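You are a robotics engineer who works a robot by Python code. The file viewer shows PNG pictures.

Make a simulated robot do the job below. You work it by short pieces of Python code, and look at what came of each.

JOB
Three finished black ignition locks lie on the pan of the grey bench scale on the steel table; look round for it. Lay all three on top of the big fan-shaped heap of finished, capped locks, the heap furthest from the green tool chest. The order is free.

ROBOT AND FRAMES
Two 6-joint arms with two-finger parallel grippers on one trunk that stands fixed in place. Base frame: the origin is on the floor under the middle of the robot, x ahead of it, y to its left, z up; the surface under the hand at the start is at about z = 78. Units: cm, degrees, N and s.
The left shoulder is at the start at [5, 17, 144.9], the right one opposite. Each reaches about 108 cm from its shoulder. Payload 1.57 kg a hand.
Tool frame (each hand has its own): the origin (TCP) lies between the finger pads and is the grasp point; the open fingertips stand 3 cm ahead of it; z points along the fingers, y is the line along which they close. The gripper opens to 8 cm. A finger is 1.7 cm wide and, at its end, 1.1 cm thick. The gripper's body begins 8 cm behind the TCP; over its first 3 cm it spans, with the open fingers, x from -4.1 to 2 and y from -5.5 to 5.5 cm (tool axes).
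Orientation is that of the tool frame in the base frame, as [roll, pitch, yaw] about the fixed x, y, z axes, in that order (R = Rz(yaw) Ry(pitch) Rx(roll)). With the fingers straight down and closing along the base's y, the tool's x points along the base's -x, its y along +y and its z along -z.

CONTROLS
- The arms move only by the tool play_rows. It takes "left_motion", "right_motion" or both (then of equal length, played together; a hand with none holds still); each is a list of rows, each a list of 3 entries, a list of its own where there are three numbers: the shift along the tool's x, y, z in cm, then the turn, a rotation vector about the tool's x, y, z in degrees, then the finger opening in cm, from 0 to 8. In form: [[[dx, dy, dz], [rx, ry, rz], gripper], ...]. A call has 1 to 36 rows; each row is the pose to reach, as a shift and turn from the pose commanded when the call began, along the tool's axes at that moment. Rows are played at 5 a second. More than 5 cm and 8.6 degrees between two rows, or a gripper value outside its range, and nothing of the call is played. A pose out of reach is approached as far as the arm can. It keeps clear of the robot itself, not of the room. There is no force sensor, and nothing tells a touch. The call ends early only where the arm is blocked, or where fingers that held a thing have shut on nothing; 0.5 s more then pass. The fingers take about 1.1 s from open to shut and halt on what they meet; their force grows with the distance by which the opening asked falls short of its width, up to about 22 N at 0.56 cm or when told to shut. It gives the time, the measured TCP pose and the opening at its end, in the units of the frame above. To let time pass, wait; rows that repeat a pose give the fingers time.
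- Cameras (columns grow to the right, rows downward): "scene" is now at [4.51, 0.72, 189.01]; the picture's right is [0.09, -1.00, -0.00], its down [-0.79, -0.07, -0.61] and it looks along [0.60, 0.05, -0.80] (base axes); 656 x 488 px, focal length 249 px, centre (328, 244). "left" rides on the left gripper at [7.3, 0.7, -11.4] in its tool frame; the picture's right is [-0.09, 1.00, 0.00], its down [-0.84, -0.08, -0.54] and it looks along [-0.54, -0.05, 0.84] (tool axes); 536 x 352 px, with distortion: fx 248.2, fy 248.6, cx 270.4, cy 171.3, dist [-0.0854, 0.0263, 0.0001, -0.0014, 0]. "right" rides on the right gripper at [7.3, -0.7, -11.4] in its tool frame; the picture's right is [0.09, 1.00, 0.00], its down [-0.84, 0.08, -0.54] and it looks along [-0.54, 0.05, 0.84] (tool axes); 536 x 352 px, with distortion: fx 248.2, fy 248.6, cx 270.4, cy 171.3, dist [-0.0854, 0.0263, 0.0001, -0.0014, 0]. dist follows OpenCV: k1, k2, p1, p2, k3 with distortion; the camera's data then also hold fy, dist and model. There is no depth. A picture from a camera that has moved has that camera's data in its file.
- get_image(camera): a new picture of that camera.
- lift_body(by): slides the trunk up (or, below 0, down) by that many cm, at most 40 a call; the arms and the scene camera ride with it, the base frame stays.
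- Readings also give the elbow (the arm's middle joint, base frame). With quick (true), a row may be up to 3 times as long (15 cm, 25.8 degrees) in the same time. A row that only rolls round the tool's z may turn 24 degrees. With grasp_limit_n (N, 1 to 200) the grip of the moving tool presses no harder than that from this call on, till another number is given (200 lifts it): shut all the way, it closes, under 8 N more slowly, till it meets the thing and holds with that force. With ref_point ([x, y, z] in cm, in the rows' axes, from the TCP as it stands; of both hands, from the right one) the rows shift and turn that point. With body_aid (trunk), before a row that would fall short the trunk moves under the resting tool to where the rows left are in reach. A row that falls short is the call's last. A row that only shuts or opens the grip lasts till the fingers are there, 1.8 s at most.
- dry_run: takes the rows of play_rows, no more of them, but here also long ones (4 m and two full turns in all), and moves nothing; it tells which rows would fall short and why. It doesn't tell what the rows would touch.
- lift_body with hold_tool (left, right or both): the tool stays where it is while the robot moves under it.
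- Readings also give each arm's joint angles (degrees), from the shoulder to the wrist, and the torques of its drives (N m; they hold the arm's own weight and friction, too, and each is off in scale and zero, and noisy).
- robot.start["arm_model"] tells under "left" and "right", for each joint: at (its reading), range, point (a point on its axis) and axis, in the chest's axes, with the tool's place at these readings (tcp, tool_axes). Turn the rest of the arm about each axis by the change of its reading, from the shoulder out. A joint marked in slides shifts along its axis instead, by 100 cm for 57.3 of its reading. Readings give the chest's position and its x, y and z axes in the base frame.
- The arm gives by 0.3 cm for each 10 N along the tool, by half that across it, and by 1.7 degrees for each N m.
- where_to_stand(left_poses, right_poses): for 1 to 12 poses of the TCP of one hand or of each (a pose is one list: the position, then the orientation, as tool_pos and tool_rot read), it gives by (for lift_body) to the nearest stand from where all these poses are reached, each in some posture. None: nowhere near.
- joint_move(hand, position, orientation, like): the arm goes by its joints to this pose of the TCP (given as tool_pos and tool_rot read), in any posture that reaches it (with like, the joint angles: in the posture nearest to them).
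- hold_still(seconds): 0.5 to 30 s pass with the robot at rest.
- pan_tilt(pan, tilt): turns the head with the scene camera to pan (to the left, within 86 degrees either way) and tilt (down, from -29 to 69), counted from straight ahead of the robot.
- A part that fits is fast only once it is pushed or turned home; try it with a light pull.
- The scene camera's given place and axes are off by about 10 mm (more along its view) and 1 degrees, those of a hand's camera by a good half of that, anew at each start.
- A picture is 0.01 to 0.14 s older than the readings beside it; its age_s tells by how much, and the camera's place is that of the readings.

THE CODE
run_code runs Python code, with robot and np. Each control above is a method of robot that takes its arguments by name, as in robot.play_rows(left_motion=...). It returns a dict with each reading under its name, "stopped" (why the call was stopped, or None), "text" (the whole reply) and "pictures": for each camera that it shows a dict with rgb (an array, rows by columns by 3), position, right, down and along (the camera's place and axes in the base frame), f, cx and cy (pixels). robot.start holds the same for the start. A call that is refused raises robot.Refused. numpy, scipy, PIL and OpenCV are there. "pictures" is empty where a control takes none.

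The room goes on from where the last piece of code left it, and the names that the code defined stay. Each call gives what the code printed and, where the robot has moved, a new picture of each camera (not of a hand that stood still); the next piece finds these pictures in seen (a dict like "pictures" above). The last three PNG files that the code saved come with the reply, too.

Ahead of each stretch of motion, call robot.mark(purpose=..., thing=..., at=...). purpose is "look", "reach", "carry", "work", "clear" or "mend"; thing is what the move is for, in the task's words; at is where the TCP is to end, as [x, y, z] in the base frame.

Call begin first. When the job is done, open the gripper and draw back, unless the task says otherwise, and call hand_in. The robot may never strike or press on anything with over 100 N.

Request:
begin()

```text
The code runs in /workdir/runs/start0.
time: 0.0
left_tool_pos: [79.32, 16.92, 122.82]
left_tool_rot: [-180.0, -0.1, -179.9]
left_width: 8.01
left_joint angles: [0.0, 0.0, 8.8, 10.8, 0.0, -90.0, 0.0]
left_joint torques: [0.03, -0.06, -0.2, -0.24, 0.0, -0.01, 0.01]
left_elbow: [69.3, 16.86, 144.78]
right_tool_pos: [79.34, -17.01, 122.85]
right_tool_rot: [-180.0, -0.1, -180.0]
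right_width: 8.03
right_joint angles: [0.0, 0.0, 8.8, 10.8, 0.0, -90.0, 0.0]
right_joint torques: [-0.02, -0.11, 0.28, 0.14, 0.0, -0.02, 0.01]
right_elbow: [69.16, -17.13, 145.02]
trunk travel left (down, up): [-95.4, 1.6]
chest position: [0.2, 0.01, 144.89]
chest axes: [[1.0, 0.0, -0.0009], [0.0, 1.0, 0.0], [0.0009, 0.0, 1.0]]
head pan, tilt: [4.9, 52.6]
at 0 s; pictures: scene, right, left
```

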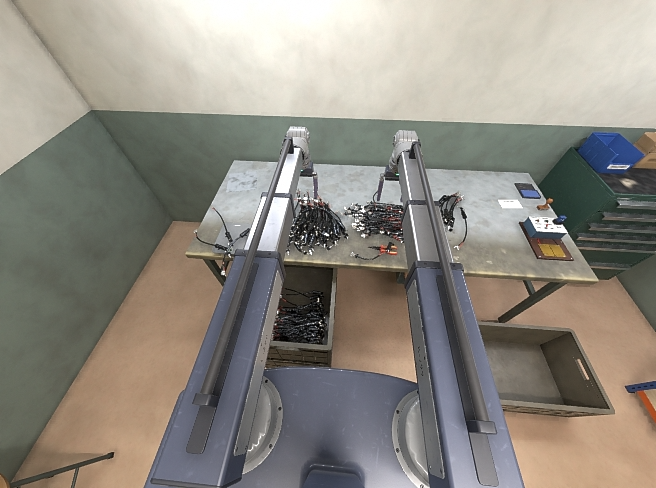

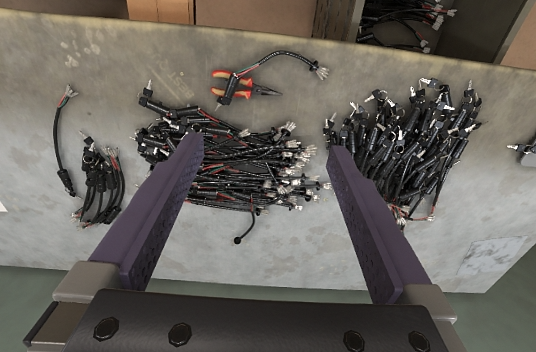

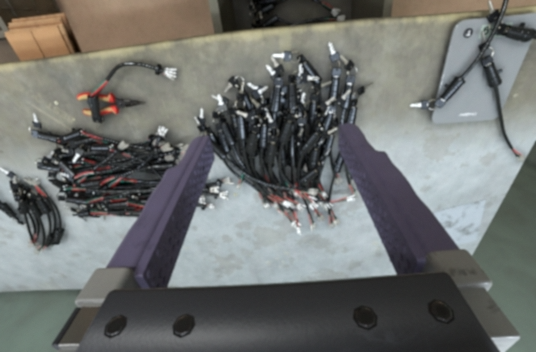

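```python
import cv2, json
from PIL import Image
s=robot.start
print(s.keys())
print(json.dumps(s['arm_model'],default=str)[:4000])
P=s['pictures']
for k,v in P.items():
    print(k,{a:b for a,b in v.items() if a!='rgb'})
def up(img,name,box=None,f=3):
    im=Image.fromarray(np.asarray(img).astype(np.uint8))
    if box: im=im.crop(box)
    im=im.resize((int(im.width*f),int(im.height*f)),Image.BICUBIC); im.save(name)
up(P['scene']['rgb'],'a.png',(170,130,420,310),5)
up(P['left']['rgb'],'b.png',None,2.5)
up(P['left']['rgb'],'c.png',(390,0,536,170),6)
```

```text
dict_keys(['stopped', 'text', 'time', 'left_tool_pos', 'left_tool_rot', 'left_width', 'left_joint angles', 'left_joint torques', 'left_elbow', 'right_tool_pos', 'right_tool_rot', 'right_width', 'right_joint angles', 'right_joint torques', 'right_elbow', 'trunk travel left (down, up)', 'chest position', 'chest axes', 'head pan, tilt', 'pictures', 'arm_model'])
{"left": {"at": [0.0, 0.0, 8.83, 10.8, 0.0, -90.0, 0.0], "range": [[-107.0, 107.0], [0.0, 0.0], [0.0, 14.0], [0.0, 14.0], [-164.0, 164.0], [-115.0, 115.0], [-172.0, 172.0]], "point": [[4.88, 17.0, -10.93], [4.87, 17.0, 0.07], [48.27, 17.0, 0.11], [69.12, 17.0, 0.13], [69.12, 17.0, 0.13], [79.12, 17.0, 0.14], [79.13, 17.0, -6.36]], "axis": [[-0.0009, 0.0, 1.0], [0.0, 0.0, 0.0], [1.0, 0.0, 0.0009], [1.0, 0.0, 0.0009], [-1.0, 0.0, -0.0009], [0.0, -1.0, -0.0001], [-0.0009, -0.0001, 1.0]], "slides": [false, false, true, true, false, false, false], "tcp": [79.14, 17.0, -21.86], "tool_axes": [[-1.0, 0.0001, -0.0009], [0.0, 1.0, 0.0001], [0.0009, 0.0001, -1.0]]}, "right": {"at": [0.0, 0.0, 8.78, 10.84, 0.0, -90.0, 0.0], "range": [[-107.0, 107.0], [0.0, 0.0], [0.0, 14.0], [0.0, 14.0], [-164.0, 164.0], [-115.0, 115.0], [-172.0, 172.0]], "point": [[4.88, -17.0, -10.93],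 [4.87, -17.0, 0.07], [48.2, -17.0, 0.11], [69.12, -17.0, 0.13], [69.12, -17.0, 0.13], [79.12, -17.0, 0.14], [79.13, -17.0, -6.36]], "axis": [[0.0009, 0.0, -1.0], [0.0, 0.0, 0.0], [1.0, 0.0, 0.0009], [1.0, 0.0, 0.0009], [1.0, 0.0, 0.0009], [0.0, -1.0, 0.0], [0.0009, 0.0, -1.0]], "slides": [false, false, true, true, false, false, false], "tcp": [79.14, -17.0, -21.86], "tool_axes": [[-1.0, 0.0001, -0.0009], [0.0001, 1.0, 0.0], [0.0009, 0.0, -1.0]]}}
scene {'position': array([  4.51,   0.72, 189.01]), 'right': array([ 8.610e-02, -9.963e-01, -1.000e-04]), 'down': array([-0.7924, -0.0684, -0.6061]), 'along': array([ 0.6038,  0.0522, -0.7954]), 'f': 248.9, 'cx': 328.0, 'cy': 244.0, 'age_s': 0.021}
right {'position': array([ 72.1 , -17.58, 134.23]), 'right': array([-9.110e-02,  9.959e-01,  7.000e-04]), 'down': array([0.8381, 0.0763, 0.5402]), 'along': array([ 0.5378,  0.0498, -0.8416]), 'f': 248.2, 'cx': 270.4, 'cy': 171.3, 'fy': 248.6, 'dist': array([-0.0854,  0.0263,  0.0001, -0.0014,  0.    ]), 'model': 'radial', 'age_s': 0.033}
left {'position': array([ 72.1 ,  17.68, 134.35]), 'right': array([0.0933, 0.9956, 0.0012]), 'down': array([ 0.8365, -0.0791,  0.5421]), 'along': array([ 0.5399, -0.0496, -0.8403]), 'f': 248.2, 'cx': 270.4, 'cy': 171.3, 'fy': 248.6, 'dist': array([-0.0854,  0.0263,  0.0001, -0.0014,  0.    ]), 'model': 'radial', 'age_s': 0.021}
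at 0 s; pictures: a.png, b.png, c.png
```

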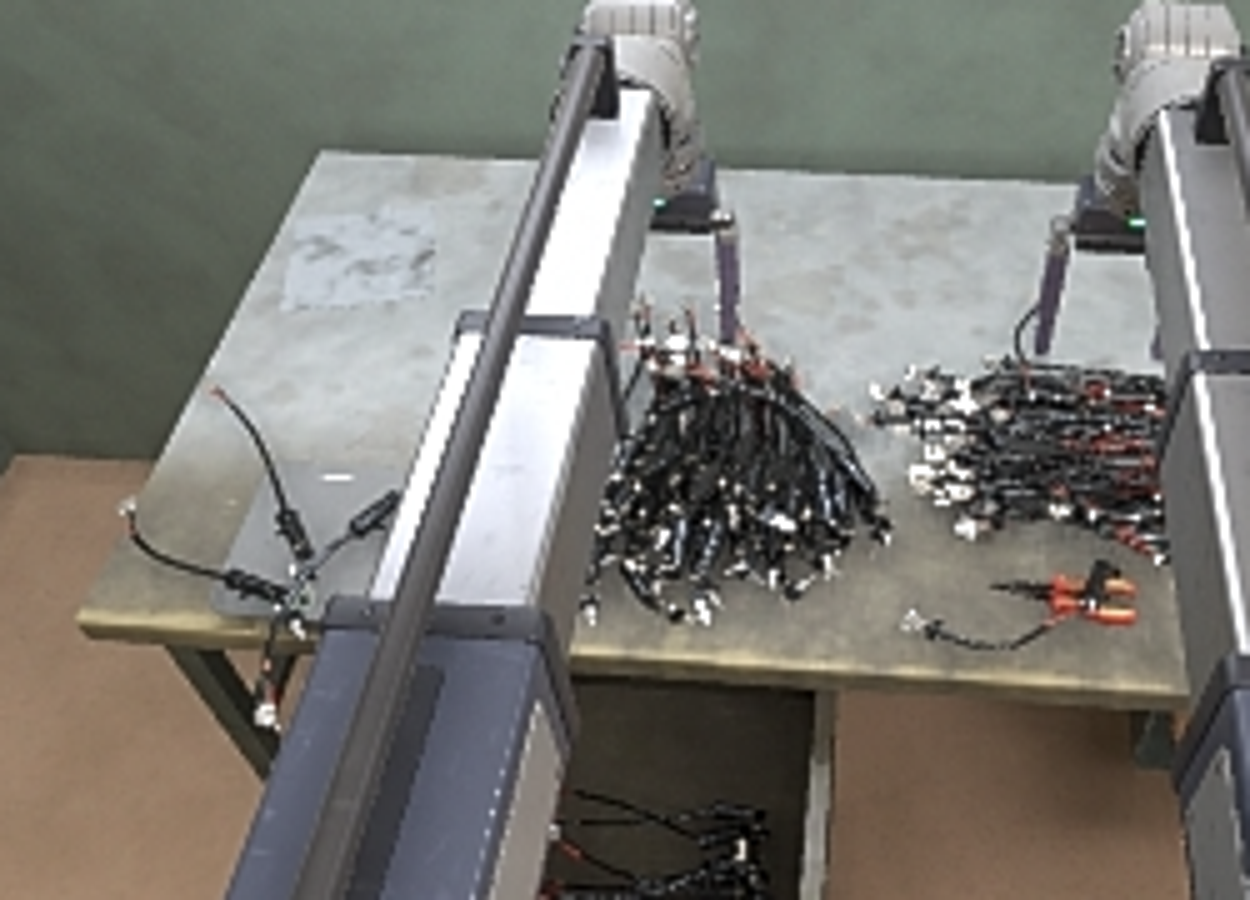

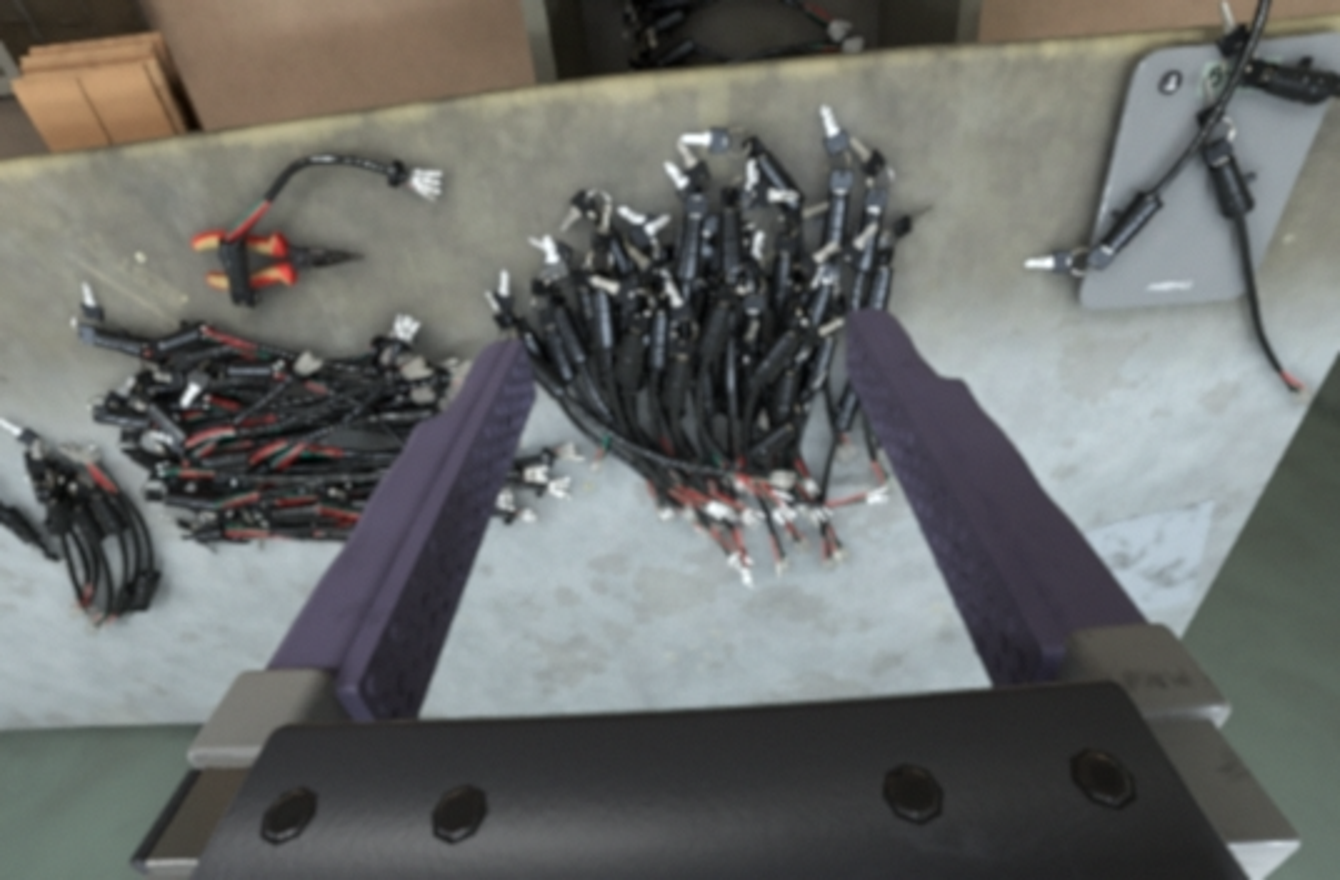

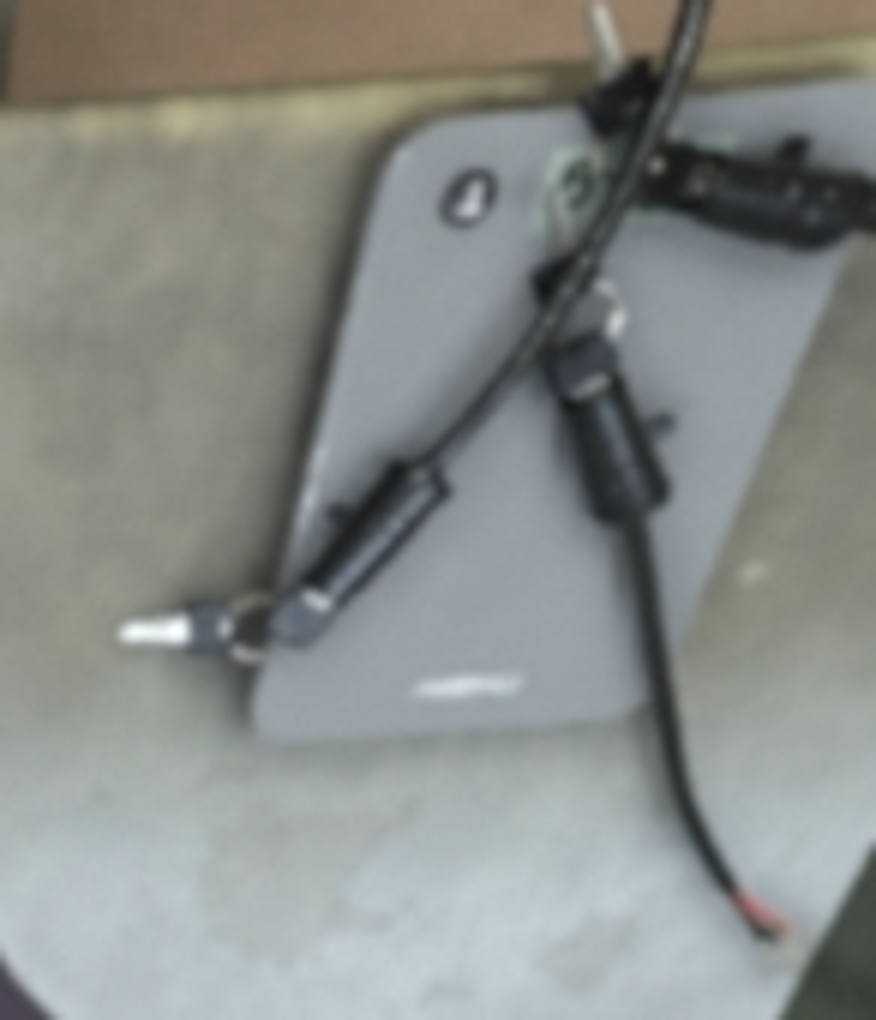

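```python
from scipy.spatial.transform import Rotation as Rot
def ray(c,u,v):
    if 'dist' in c:
        K=np.array([[c['f'],0,c['cx']],[0,c['fy'],c['cy']],[0,0,1]])
        x,y=cv2.undistortPointsIter(np.array([[[u,v]]],float),K,np.array(c['dist']),None,None,(3,100,1e-9))[0,0]
    else: x,y=(u-c['cx'])/c['f'],(v-c['cy'])/c['f']
    d=np.array(c['along'])+x*np.array(c['right'])+y*np.array(c['down'])
    return np.array(c['position']),d/np.linalg.norm(d)
def onz(c,u,v,z):
    o,d=ray(c,u,v); return o+d*(z-o[2])/d[2]
def proj(c,p):
    p=np.atleast_2d(p)-np.array(c['position'])
    q=np.stack([p@c['right'],p@c['down'],p@c['along']],1)
    x,y=q[:,0]/q[:,2],q[:,1]/q[:,2]
    if 'dist' in c:
        k1,k2,p1,p2,k3=c['dist']; r2=x*x+y*y; k=1+k1*r2+k2*r2*r2
        x,y=x*k+2*p1*x*y+p2*(r2+2*x*x), y*k+p1*(r2+2*y*y)+2*p2*x*y
    return np.stack([c['cx']+c['f']*x,c['cy']+c.get('fy',c['f'])*y],1)
def tri(obs):
    A=np.zeros((3,3));b=np.zeros(3);rs=[ray(*o) for o in obs]
    for o,d in rs:
        M=np.eye(3)-np.outer(d,d);A+=M;b+=M@o
    p=np.linalg.solve(A,b)
    return p.round(2),[round(float(np.linalg.norm(np.cross(p-o,d))),2) for o,d in rs]
S0,L0,R0=P['scene'],P['left'],P['right']
sa=lambda x,y:(S0,170+x/5-.5,130+y/5-.5)
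lc=lambda x,y:(L0,390+x/6-.5,y/6-.5)
lb=lambda x,y:(L0,x/2.5-.5,y/2.5-.5)
print('logo',tri([sa(338,477),lc(468,686)]))
print('red tip',tri([sa(217,392),lc(765,920)]))
print('lockB',tri([sa(291,527),lc(615,460)]))
print('lockA',tri([sa(372,515),lc(385,520)]))
print('lockC',tri([sa(250,583),lc(790,205)]))
print('conn',tri([sa(912,622),lb(425,183),(R0,321,72)]))
for n,p in dict(FL=(80,615),BL=(322,152),F=(1180,688)).items(): print(n,onz(*sa(*p),78))
print('heap',onz(*lb(720,330),82),onz(*sa(735,480),82))
def ortho(c,x0,x1,y0,y1,z,res=10,name=None,grid=5):
    xs=np.arange(x1,x0,-1/res); ys=np.arange(y1,y0,-1/res)
    X,Y=np.meshgrid(xs,ys,indexing='ij')
    uv=proj(c,np.stack([X.ravel(),Y.ravel(),np.full(X.size,z)],1)).astype(np.float32)
    im=cv2.remap(np.asarray(c['rgb']).astype(np.uint8),uv[:,0].reshape(X.shape),uv[:,1].reshape(X.shape),cv2.INTER_CUBIC)
    ov=im.copy()
    for x in range(int(np.ceil(x0/grid))*grid,int(x1)+1,grid):
        r=int((x1-x)*res); cv2.line(ov,(0,r),(im.shape[1],r),(255,255,0),1); cv2.putText(im,str(x),(2,r-2),0,.5,(255,0,0),1);cv2.putText(ov,str(x),(2,r-2),0,.5,(255,0,0),1)
    for y in range(int(np.ceil(y0/grid))*grid,int(y1)+1,grid):
        q=int((y1-y)*res); cv2.line(ov,(q,0),(q,im.shape[0]),(255,255,0),1); cv2.putText(im,str(y),(q+2,14),0,.5,(255,0,0),1);cv2.putText(ov,str(y),(q+2,14),0,.5,(255,0,0),1)
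    im=cv2.addWeighted(im,.75,ov,.25,0)
    if name: Image.fromarray(im).save(name)
    return im
ortho(L0,65,125,-10,85,81,12,'a.png');ortho(S0,65,125,-10,85,81,12,'b.png');ortho(R0,65,125,-50,45,81,12,'c.png')
print(robot.dry_run(left_motion=[[[0,0,5*i],[0,0,0],8] for i in range(1,9)])['text'])
```

```text
logo (array([94.  , 60.24, 83.09]), [0.07, 0.07])
red tip (array([107.27,  79.87,  81.12]), [0.62, 0.62])
lockB (array([85.99, 62.79, 83.43]), [0.21, 0.21])
lockA (array([86.82, 53.43, 85.55]), [0.14, 0.14])
lockC (array([78.25, 64.8 , 83.67]), [0.12, 0.12])
conn (array([81.2 , -5.38, 79.45]), [0.75, 0.99, 0.55])
FL [76.26093213 85.09760635 78.        ]
BL [162.21602118  85.67850757  78.        ]
F [ 77.11932571 -33.73800846  78.        ]
heap [95.36313796 19.48259384 82.        ] [98.45266685 15.45437859 82.        ]
left hand would fall short: row 1, 2, 3, 4, 5, 6, 7, 8 (row 1: the arm can't take that pose from this posture; short by 5.0 cm and 0.0 degrees; the last pose is in reach with the trunk moved by -40.0 cm; with body_aid the robot looks for a place from which the rows are in reach)
at 0 s; pictures: scene, a.png, b.png, c.png
```

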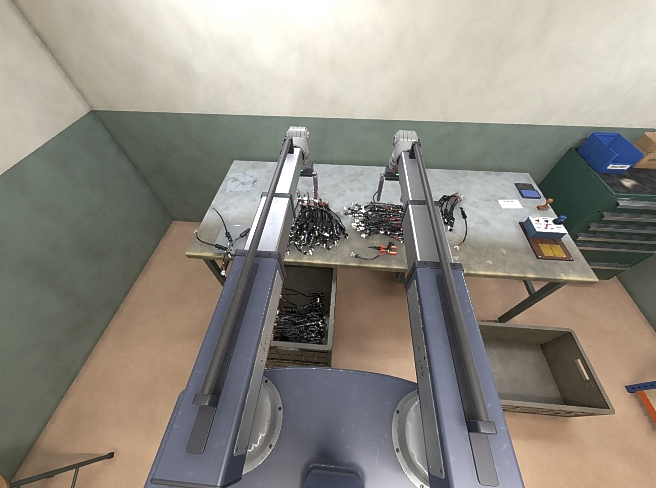

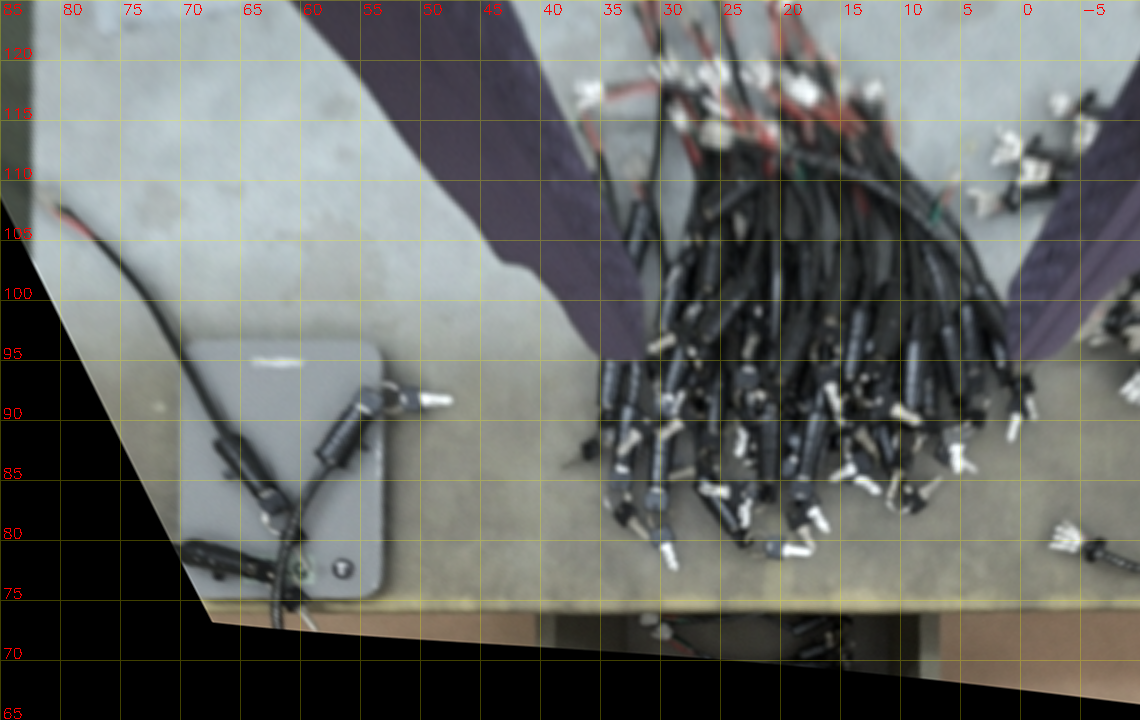

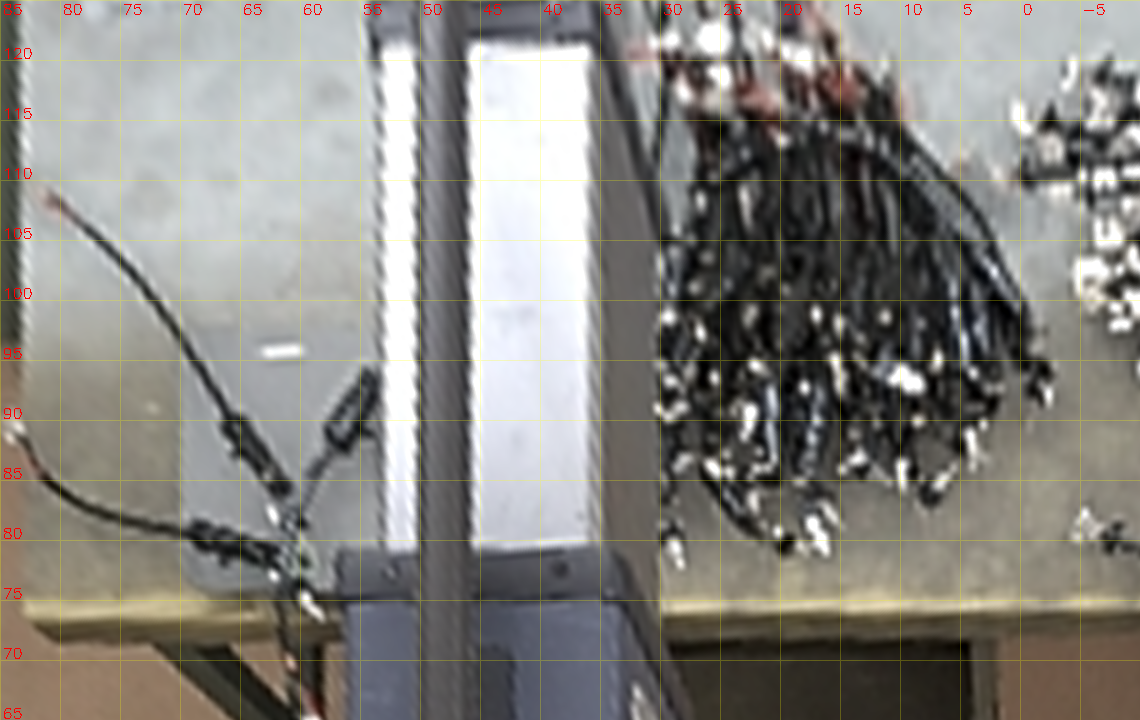

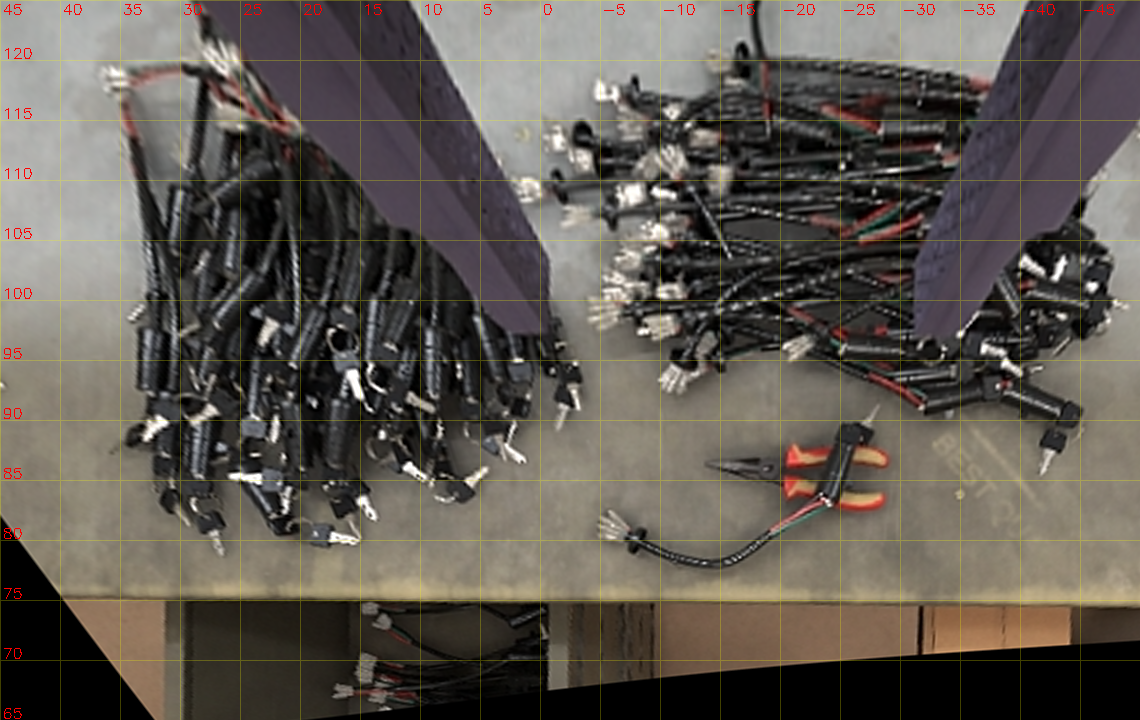

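```python
from scipy.spatial.transform import Slerp
state=dict(robot.start)
def upd(r):
    state.update({k:v for k,v in r.items() if k not in('pictures',)})
    return r
def pose(h): return np.array(state[h+'_tool_pos'],float),Rot.from_euler('xyz',state[h+'_tool_rot'],degrees=True)
RD=Rot.from_matrix(np.diag([-1.,1,-1]))
LW=22.0
SH={'left':np.array([5.08,17.]),'right':np.array([5.08,-17.])}
def ori(yaw,tilt=0,tdir=0):
    # hand yaw about vertical, then fingers leaned by tilt toward azimuth tdir
    a=np.radians(tdir); ax=np.array([np.sin(a),-np.cos(a),0])
    return Rot.from_rotvec(ax*np.radians(tilt))*Rot.from_euler('z',yaw,degrees=True)*RD
def wrist(p,R): return p-LW*R.as_matrix()[:,2]
def split(R):
    z=R.as_matrix()[:,2]; ax=np.cross([0,0,-1.],z); s=np.linalg.norm(ax)
    rv=ax/s*np.arctan2(s,-z[2]) if s>1e-9 else np.zeros(3)
    Y=Rot.from_rotvec(rv).inv()*R*RD.inv()
    return rv,Y.as_euler('zyx',degrees=True)[0]
def path(h,xy,R1,g,n,g0=None,yaw1=None):
    p0,R0_=pose(h); W0=wrist(p0,R0_)
    W1=np.array([xy[0],xy[1],0])-LW*R1.as_matrix()[:,2]; W1[2]=W0[2]
    t0,y0=split(R0_); t1,y1=split(R1)
    if yaw1 is not None: y1=yaw1
    # trapezoid speed profile
    k=np.arange(n)+.5; v=np.minimum(1,np.minimum(k,n-k)/max(1,min(4,n/3))); ss=np.cumsum(v)/v.sum()
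    rows=[]
    for s in ss:
        R=Rot.from_rotvec(t0+(t1-t0)*s)*Rot.from_euler('z',y0+(y1-y0)*s,degrees=True)*RD
        p=W0+(W1-W0)*s+LW*R.as_matrix()[:,2]
        gg=g if g0 is None else g0+(g-g0)*s
        rows.append([R0_.inv().apply(p-p0).round(3).tolist(),(R0_.inv()*R).as_rotvec(degrees=True).round(3).tolist(),round(float(gg),2)])
    print(h,'end',p.round(2),'wrist radius',np.linalg.norm(W1[:2]-SH[h]).round(2))
    return rows,p
def show(r):
    print(r['stopped'],{k:r[k] for k in r if k in('time','left_tool_pos','left_tool_rot','left_width','left_joint angles','left_joint torques','right_tool_pos','chest position')})
RA=ori(144,8,25)
lr,pl=path('left',(88.3,55.0),RA,5,24,8)
rr,pr=path('right',(72,-7),ori(45,50,45),8,24)
print(robot.dry_run(left_motion=lr,right_motion=rr)['text'])
print(robot.dry_run(left_motion=[[[0,0,.5*i],[0,0,0],8] for i in range(1,9)])['text'])
```

```text
left end [ 88.3   55.   123.03] wrist radius 88.42
right end [ 72.    -7.   130.71] wrist radius 55.04
left hand would fall short: row 22, 23, 24 (row 22: joint 2, 3 at its end (1 is at the shoulder); short by 1.2 cm and 4.0 degrees; no clear posture reaches the last pose from here; with body_aid the robot looks for a place from which the rows are in reach)
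left hand would fall short: row 1, 2, 3, 4, 5, 6, 7, 8 (row 1: the arm can't take that pose from this posture; short by 0.5 cm and 0.0 degrees; no clear posture reaches the last pose from here; with body_aid the robot looks for a place from which the rows are in reach)
at 0 s; pictures: scene
```

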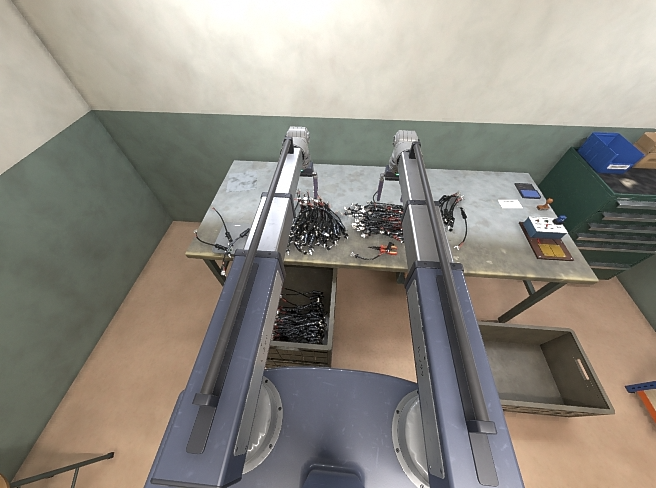

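```python
for t in (10,12,14,16,18,20):
    lr,pl=path('left',(88.3,55.0),ori(144,t,25),5,24,8)
    print(t,robot.dry_run(left_motion=lr)['text'])
for t in (8,12,16,20):
    print(t,robot.where_to_stand(left_poses=[[88.3,55,85]+ori(144,t,25).as_euler('xyz',degrees=True).tolist()])['text'])
```

```text
left end [ 88.3   55.   123.15] wrist radius 87.67
10 left hand would fall short: row 23, 24 (row 23: joint 2, 3 at its end (1 is at the shoulder); short by 0.5 cm and 1.0 degrees; no clear posture reaches the last pose from here; with body_aid the robot looks for a place from which the rows are in reach)
left end [ 88.3  55.  123.3] wrist radius 86.91
12 every row is in reach
left end [ 88.3   55.   123.47] wrist radius 86.16
14 every row is in reach
left end [ 88.3   55.   123.67] wrist radius 85.42
16 every row is in reach
left end [ 88.3  55.  123.9] wrist radius 84.69
18 every row is in reach
left end [ 88.3   55.   124.15] wrist radius 83.96
20 every row is in reach
8 by: None
12 by: None
16 by: None
20 by: None
at 0 s; pictures: scene
```

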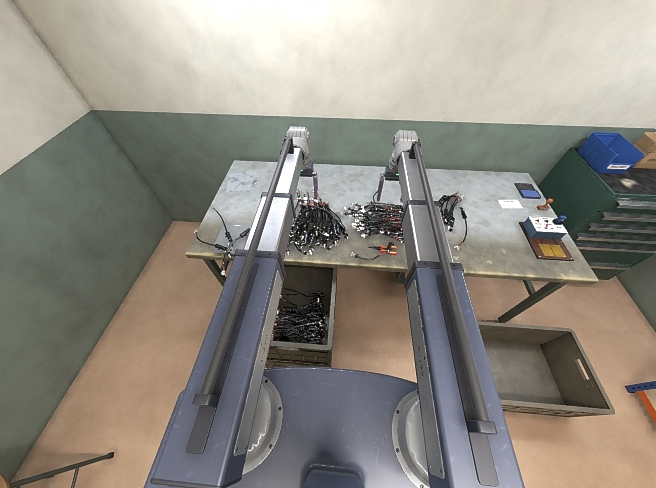

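```python
RA=ori(144,17,-15)
lr,pl=path('left',(88.3,55.0),RA,4.5,24,8)
rr,pr=path('right',(70,-9),ori(45,50,45),8,24)
d=robot.dry_run(left_motion=lr,right_motion=rr)['text'];print(d)
if 'every row' in d:
    robot.mark(purpose='reach',thing='first ignition lock on the scale',at=[88.3,55.0,85.0])
    r=upd(robot.play_rows(left_motion=lr,right_motion=rr));show(r)
    print(r['pictures'].keys())
    def pics():
        return {k:robot.get_image(camera=k)['pictures'][k] for k in('scene','left','right')}
    P1=pics()
    up(P1['left']['rgb'],'a.png',None,2.5)
```

```text
left end [ 88.3   55.   123.78] wrist radius 86.62
right end [ 70.    -9.   130.71] wrist radius 53.15
every row is in reach
None {'time': 6.0, 'left_tool_pos': [88.46, 55.11, 123.65], 'left_tool_rot': [-173.7, -15.7, -37.1], 'left_width': 4.51, 'left_joint angles': [27.3, 0.0, 13.1, 13.6, 11.7, -77.5, 115.2], 'left_joint torques': [-0.12, -0.02, 0.15, -0.01, 0.2, 0.2, 0.0], 'right_tool_pos': [69.89, -9.0, 130.7], 'chest position': [0.14, 0.05, 144.86]}
dict_keys([])
at 6 s; pictures: scene, right, left, a.png
```

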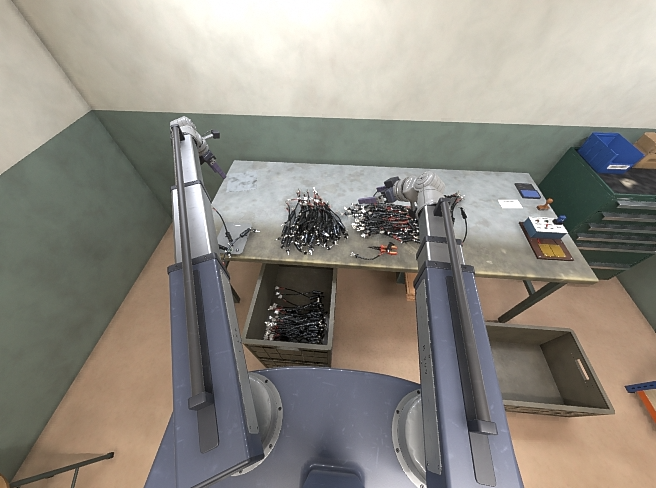

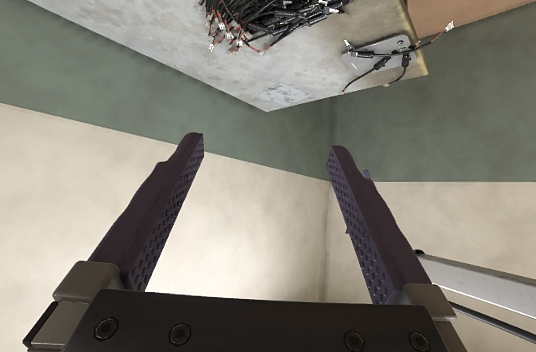

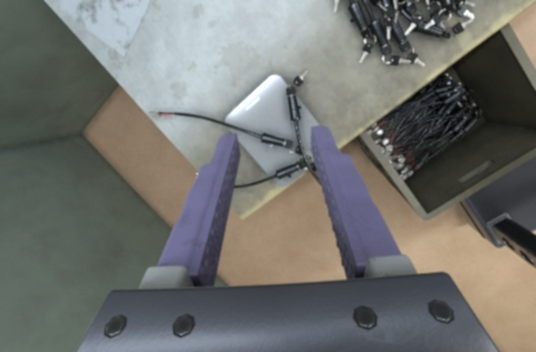

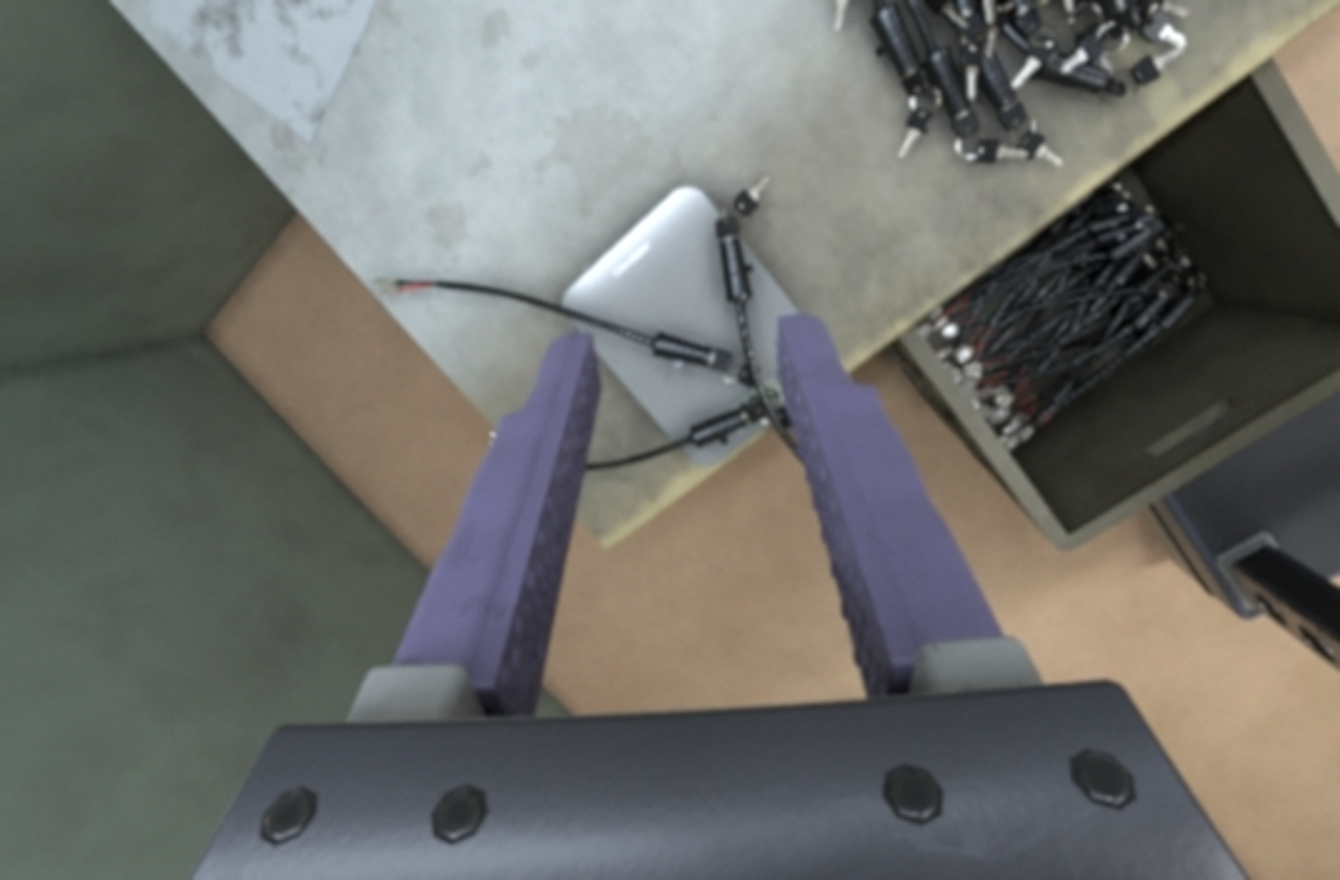

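```python
ST={0:dict(robot.start),1:dict(state)}
r=upd(robot.lift_body(by=-27));show(r)
P2=pics(); ST[2]=dict(state)
up(P2['left']['rgb'],'a.png',None,2.5)
up(P2['right']['rgb'][::-1,::-1],'b.png',(0,170,400,352),4)
up(P2['scene']['rgb'],'c.png',(120,100,420,260),5)
```

```text
None {'time': 9.4, 'left_tool_pos': [88.4, 55.1, 96.77], 'left_tool_rot': [-173.8, -15.7, -37.1], 'left_width': 4.51, 'left_joint angles': [27.2, 0.0, 13.2, 13.6, 11.7, -77.5, 115.2], 'left_joint torques': [-0.48, -0.04, 0.18, 0.17, 0.13, 0.19, 0.05], 'right_tool_pos': [69.88, -8.89, 103.75], 'chest position': [0.13, 0.01, 117.87]}
at 9 s; pictures: scene, right, left, a.png, b.png, c.png
```

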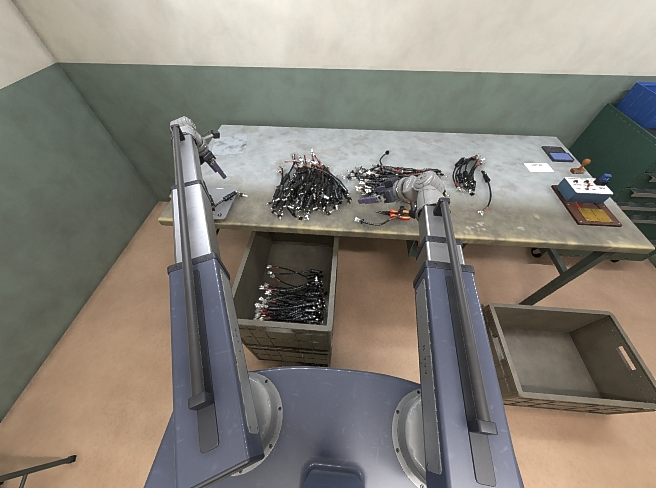

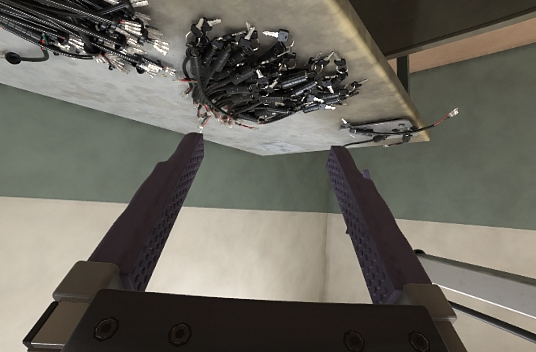

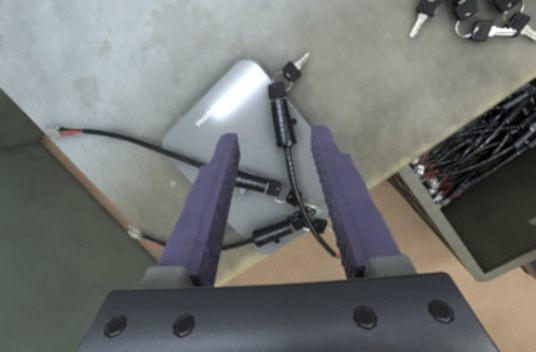

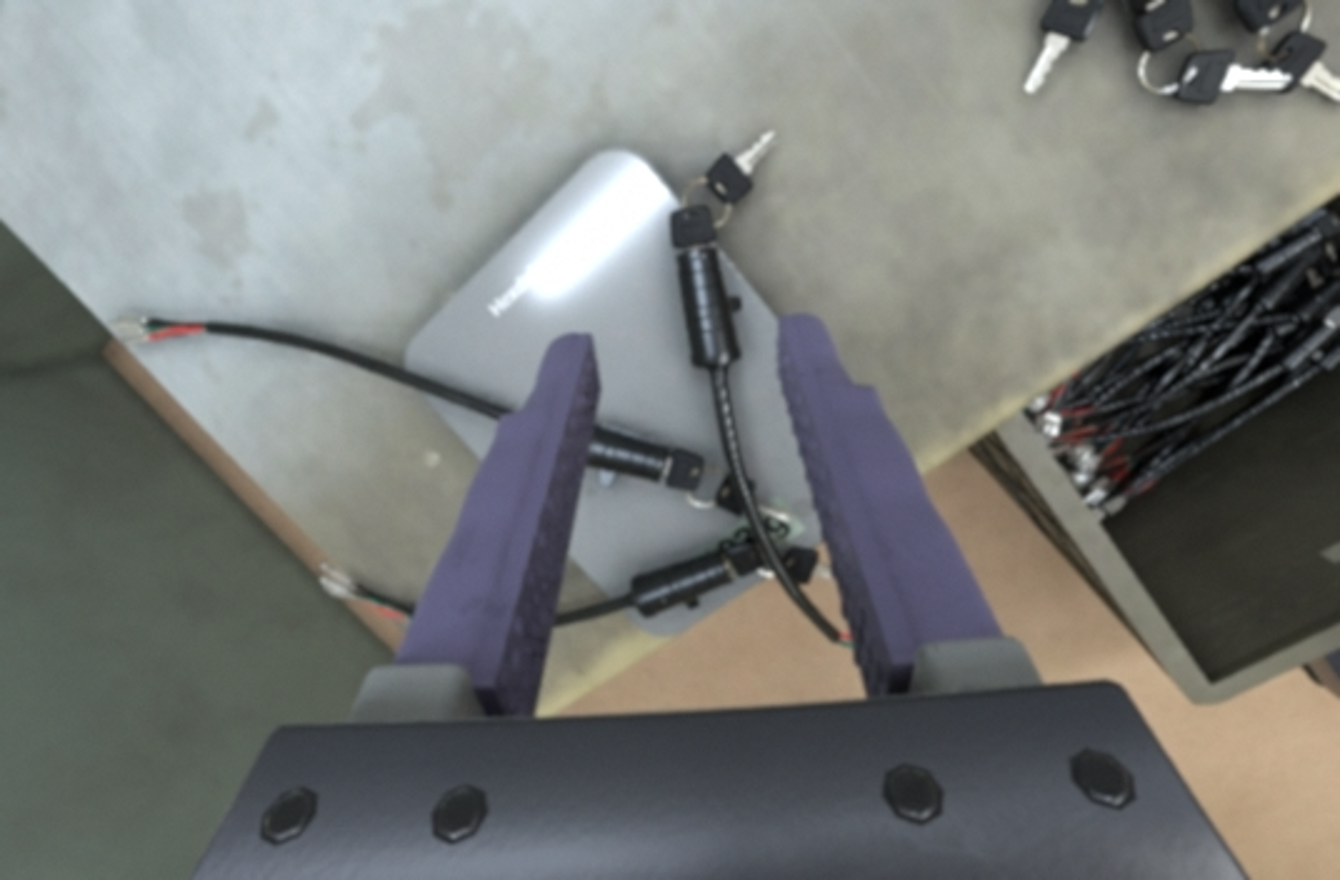

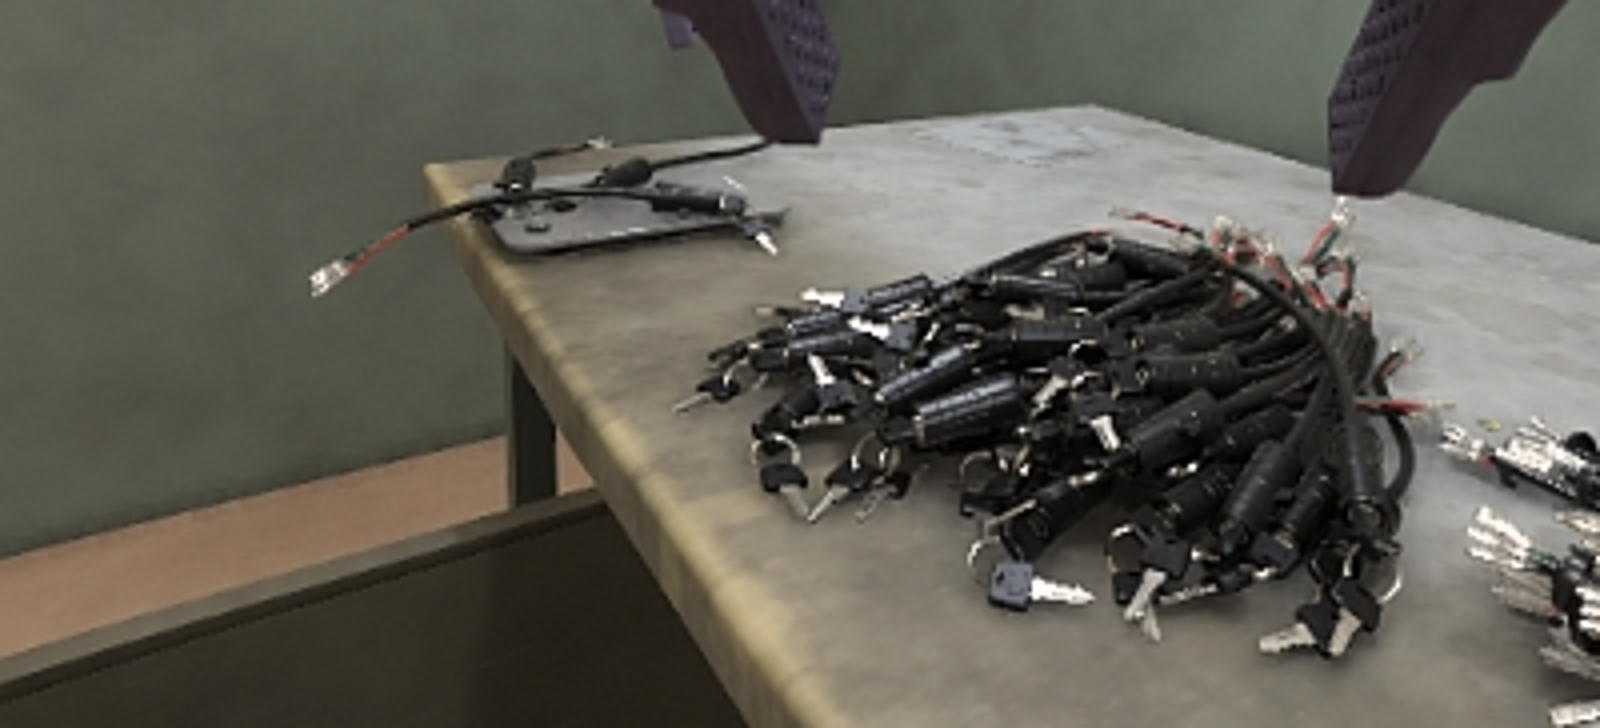

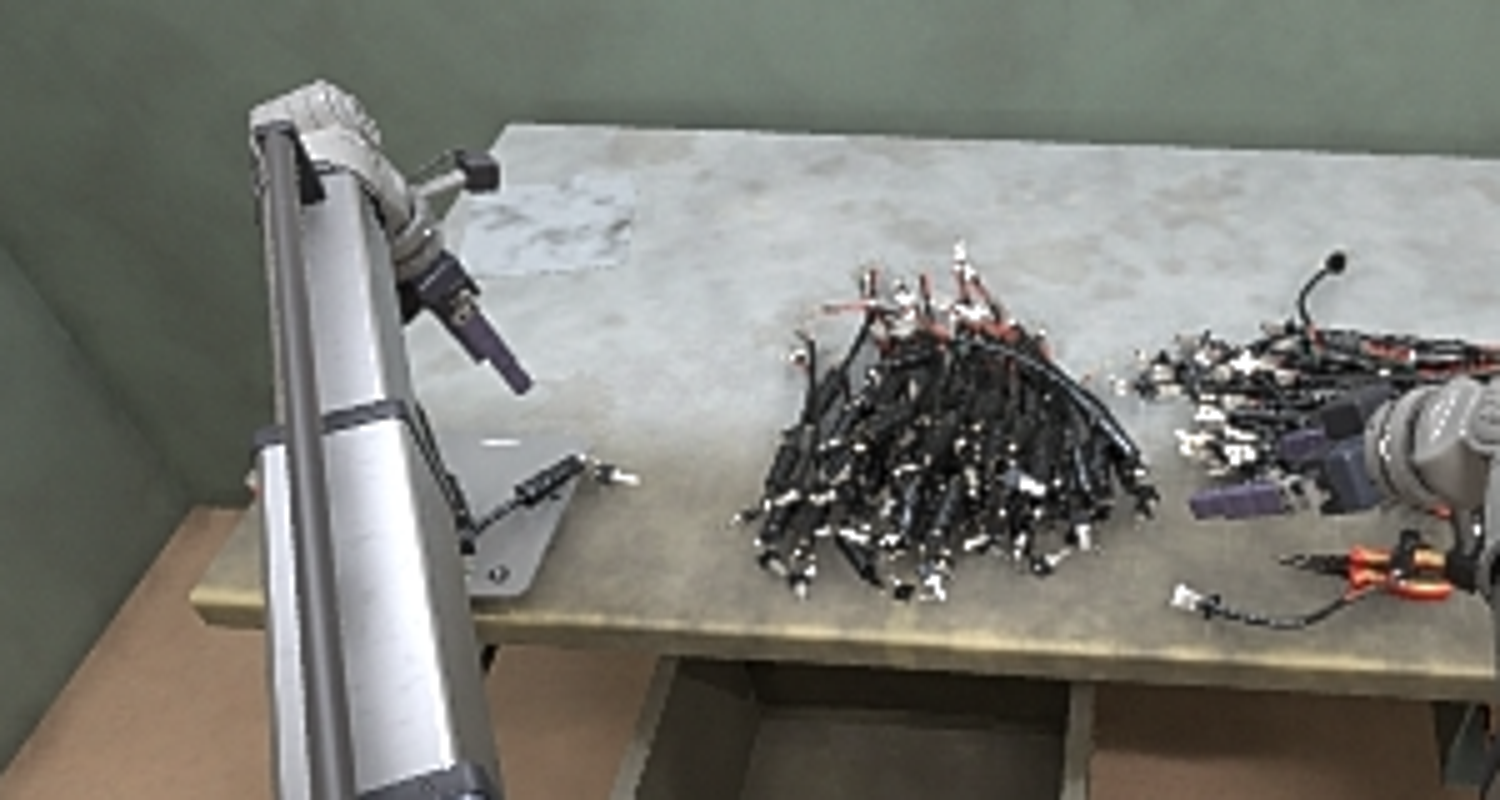

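```python
V={'L0':L0,'L1':P1['left'],'L2':P2['left'],'R0':R0,'R1':P1['right'],'R2':P2['right'],'S0':S0,'S1':P1['scene'],'S2':P2['scene']}
ims=[ortho(V[k],62,112,42,88,81,14) for k in('L0','L1','L2','R1')]
Image.fromarray(np.vstack([np.hstack(ims[:2]),np.hstack(ims[2:])])).save('a.png')
up(V['L2']['rgb'],'b.png',(200,40,360,260),6)
up(V['L1']['rgb'],'c.png',(210,55,340,200),8)
```

```text
at 9 s; pictures: a.png, b.png, c.png
```

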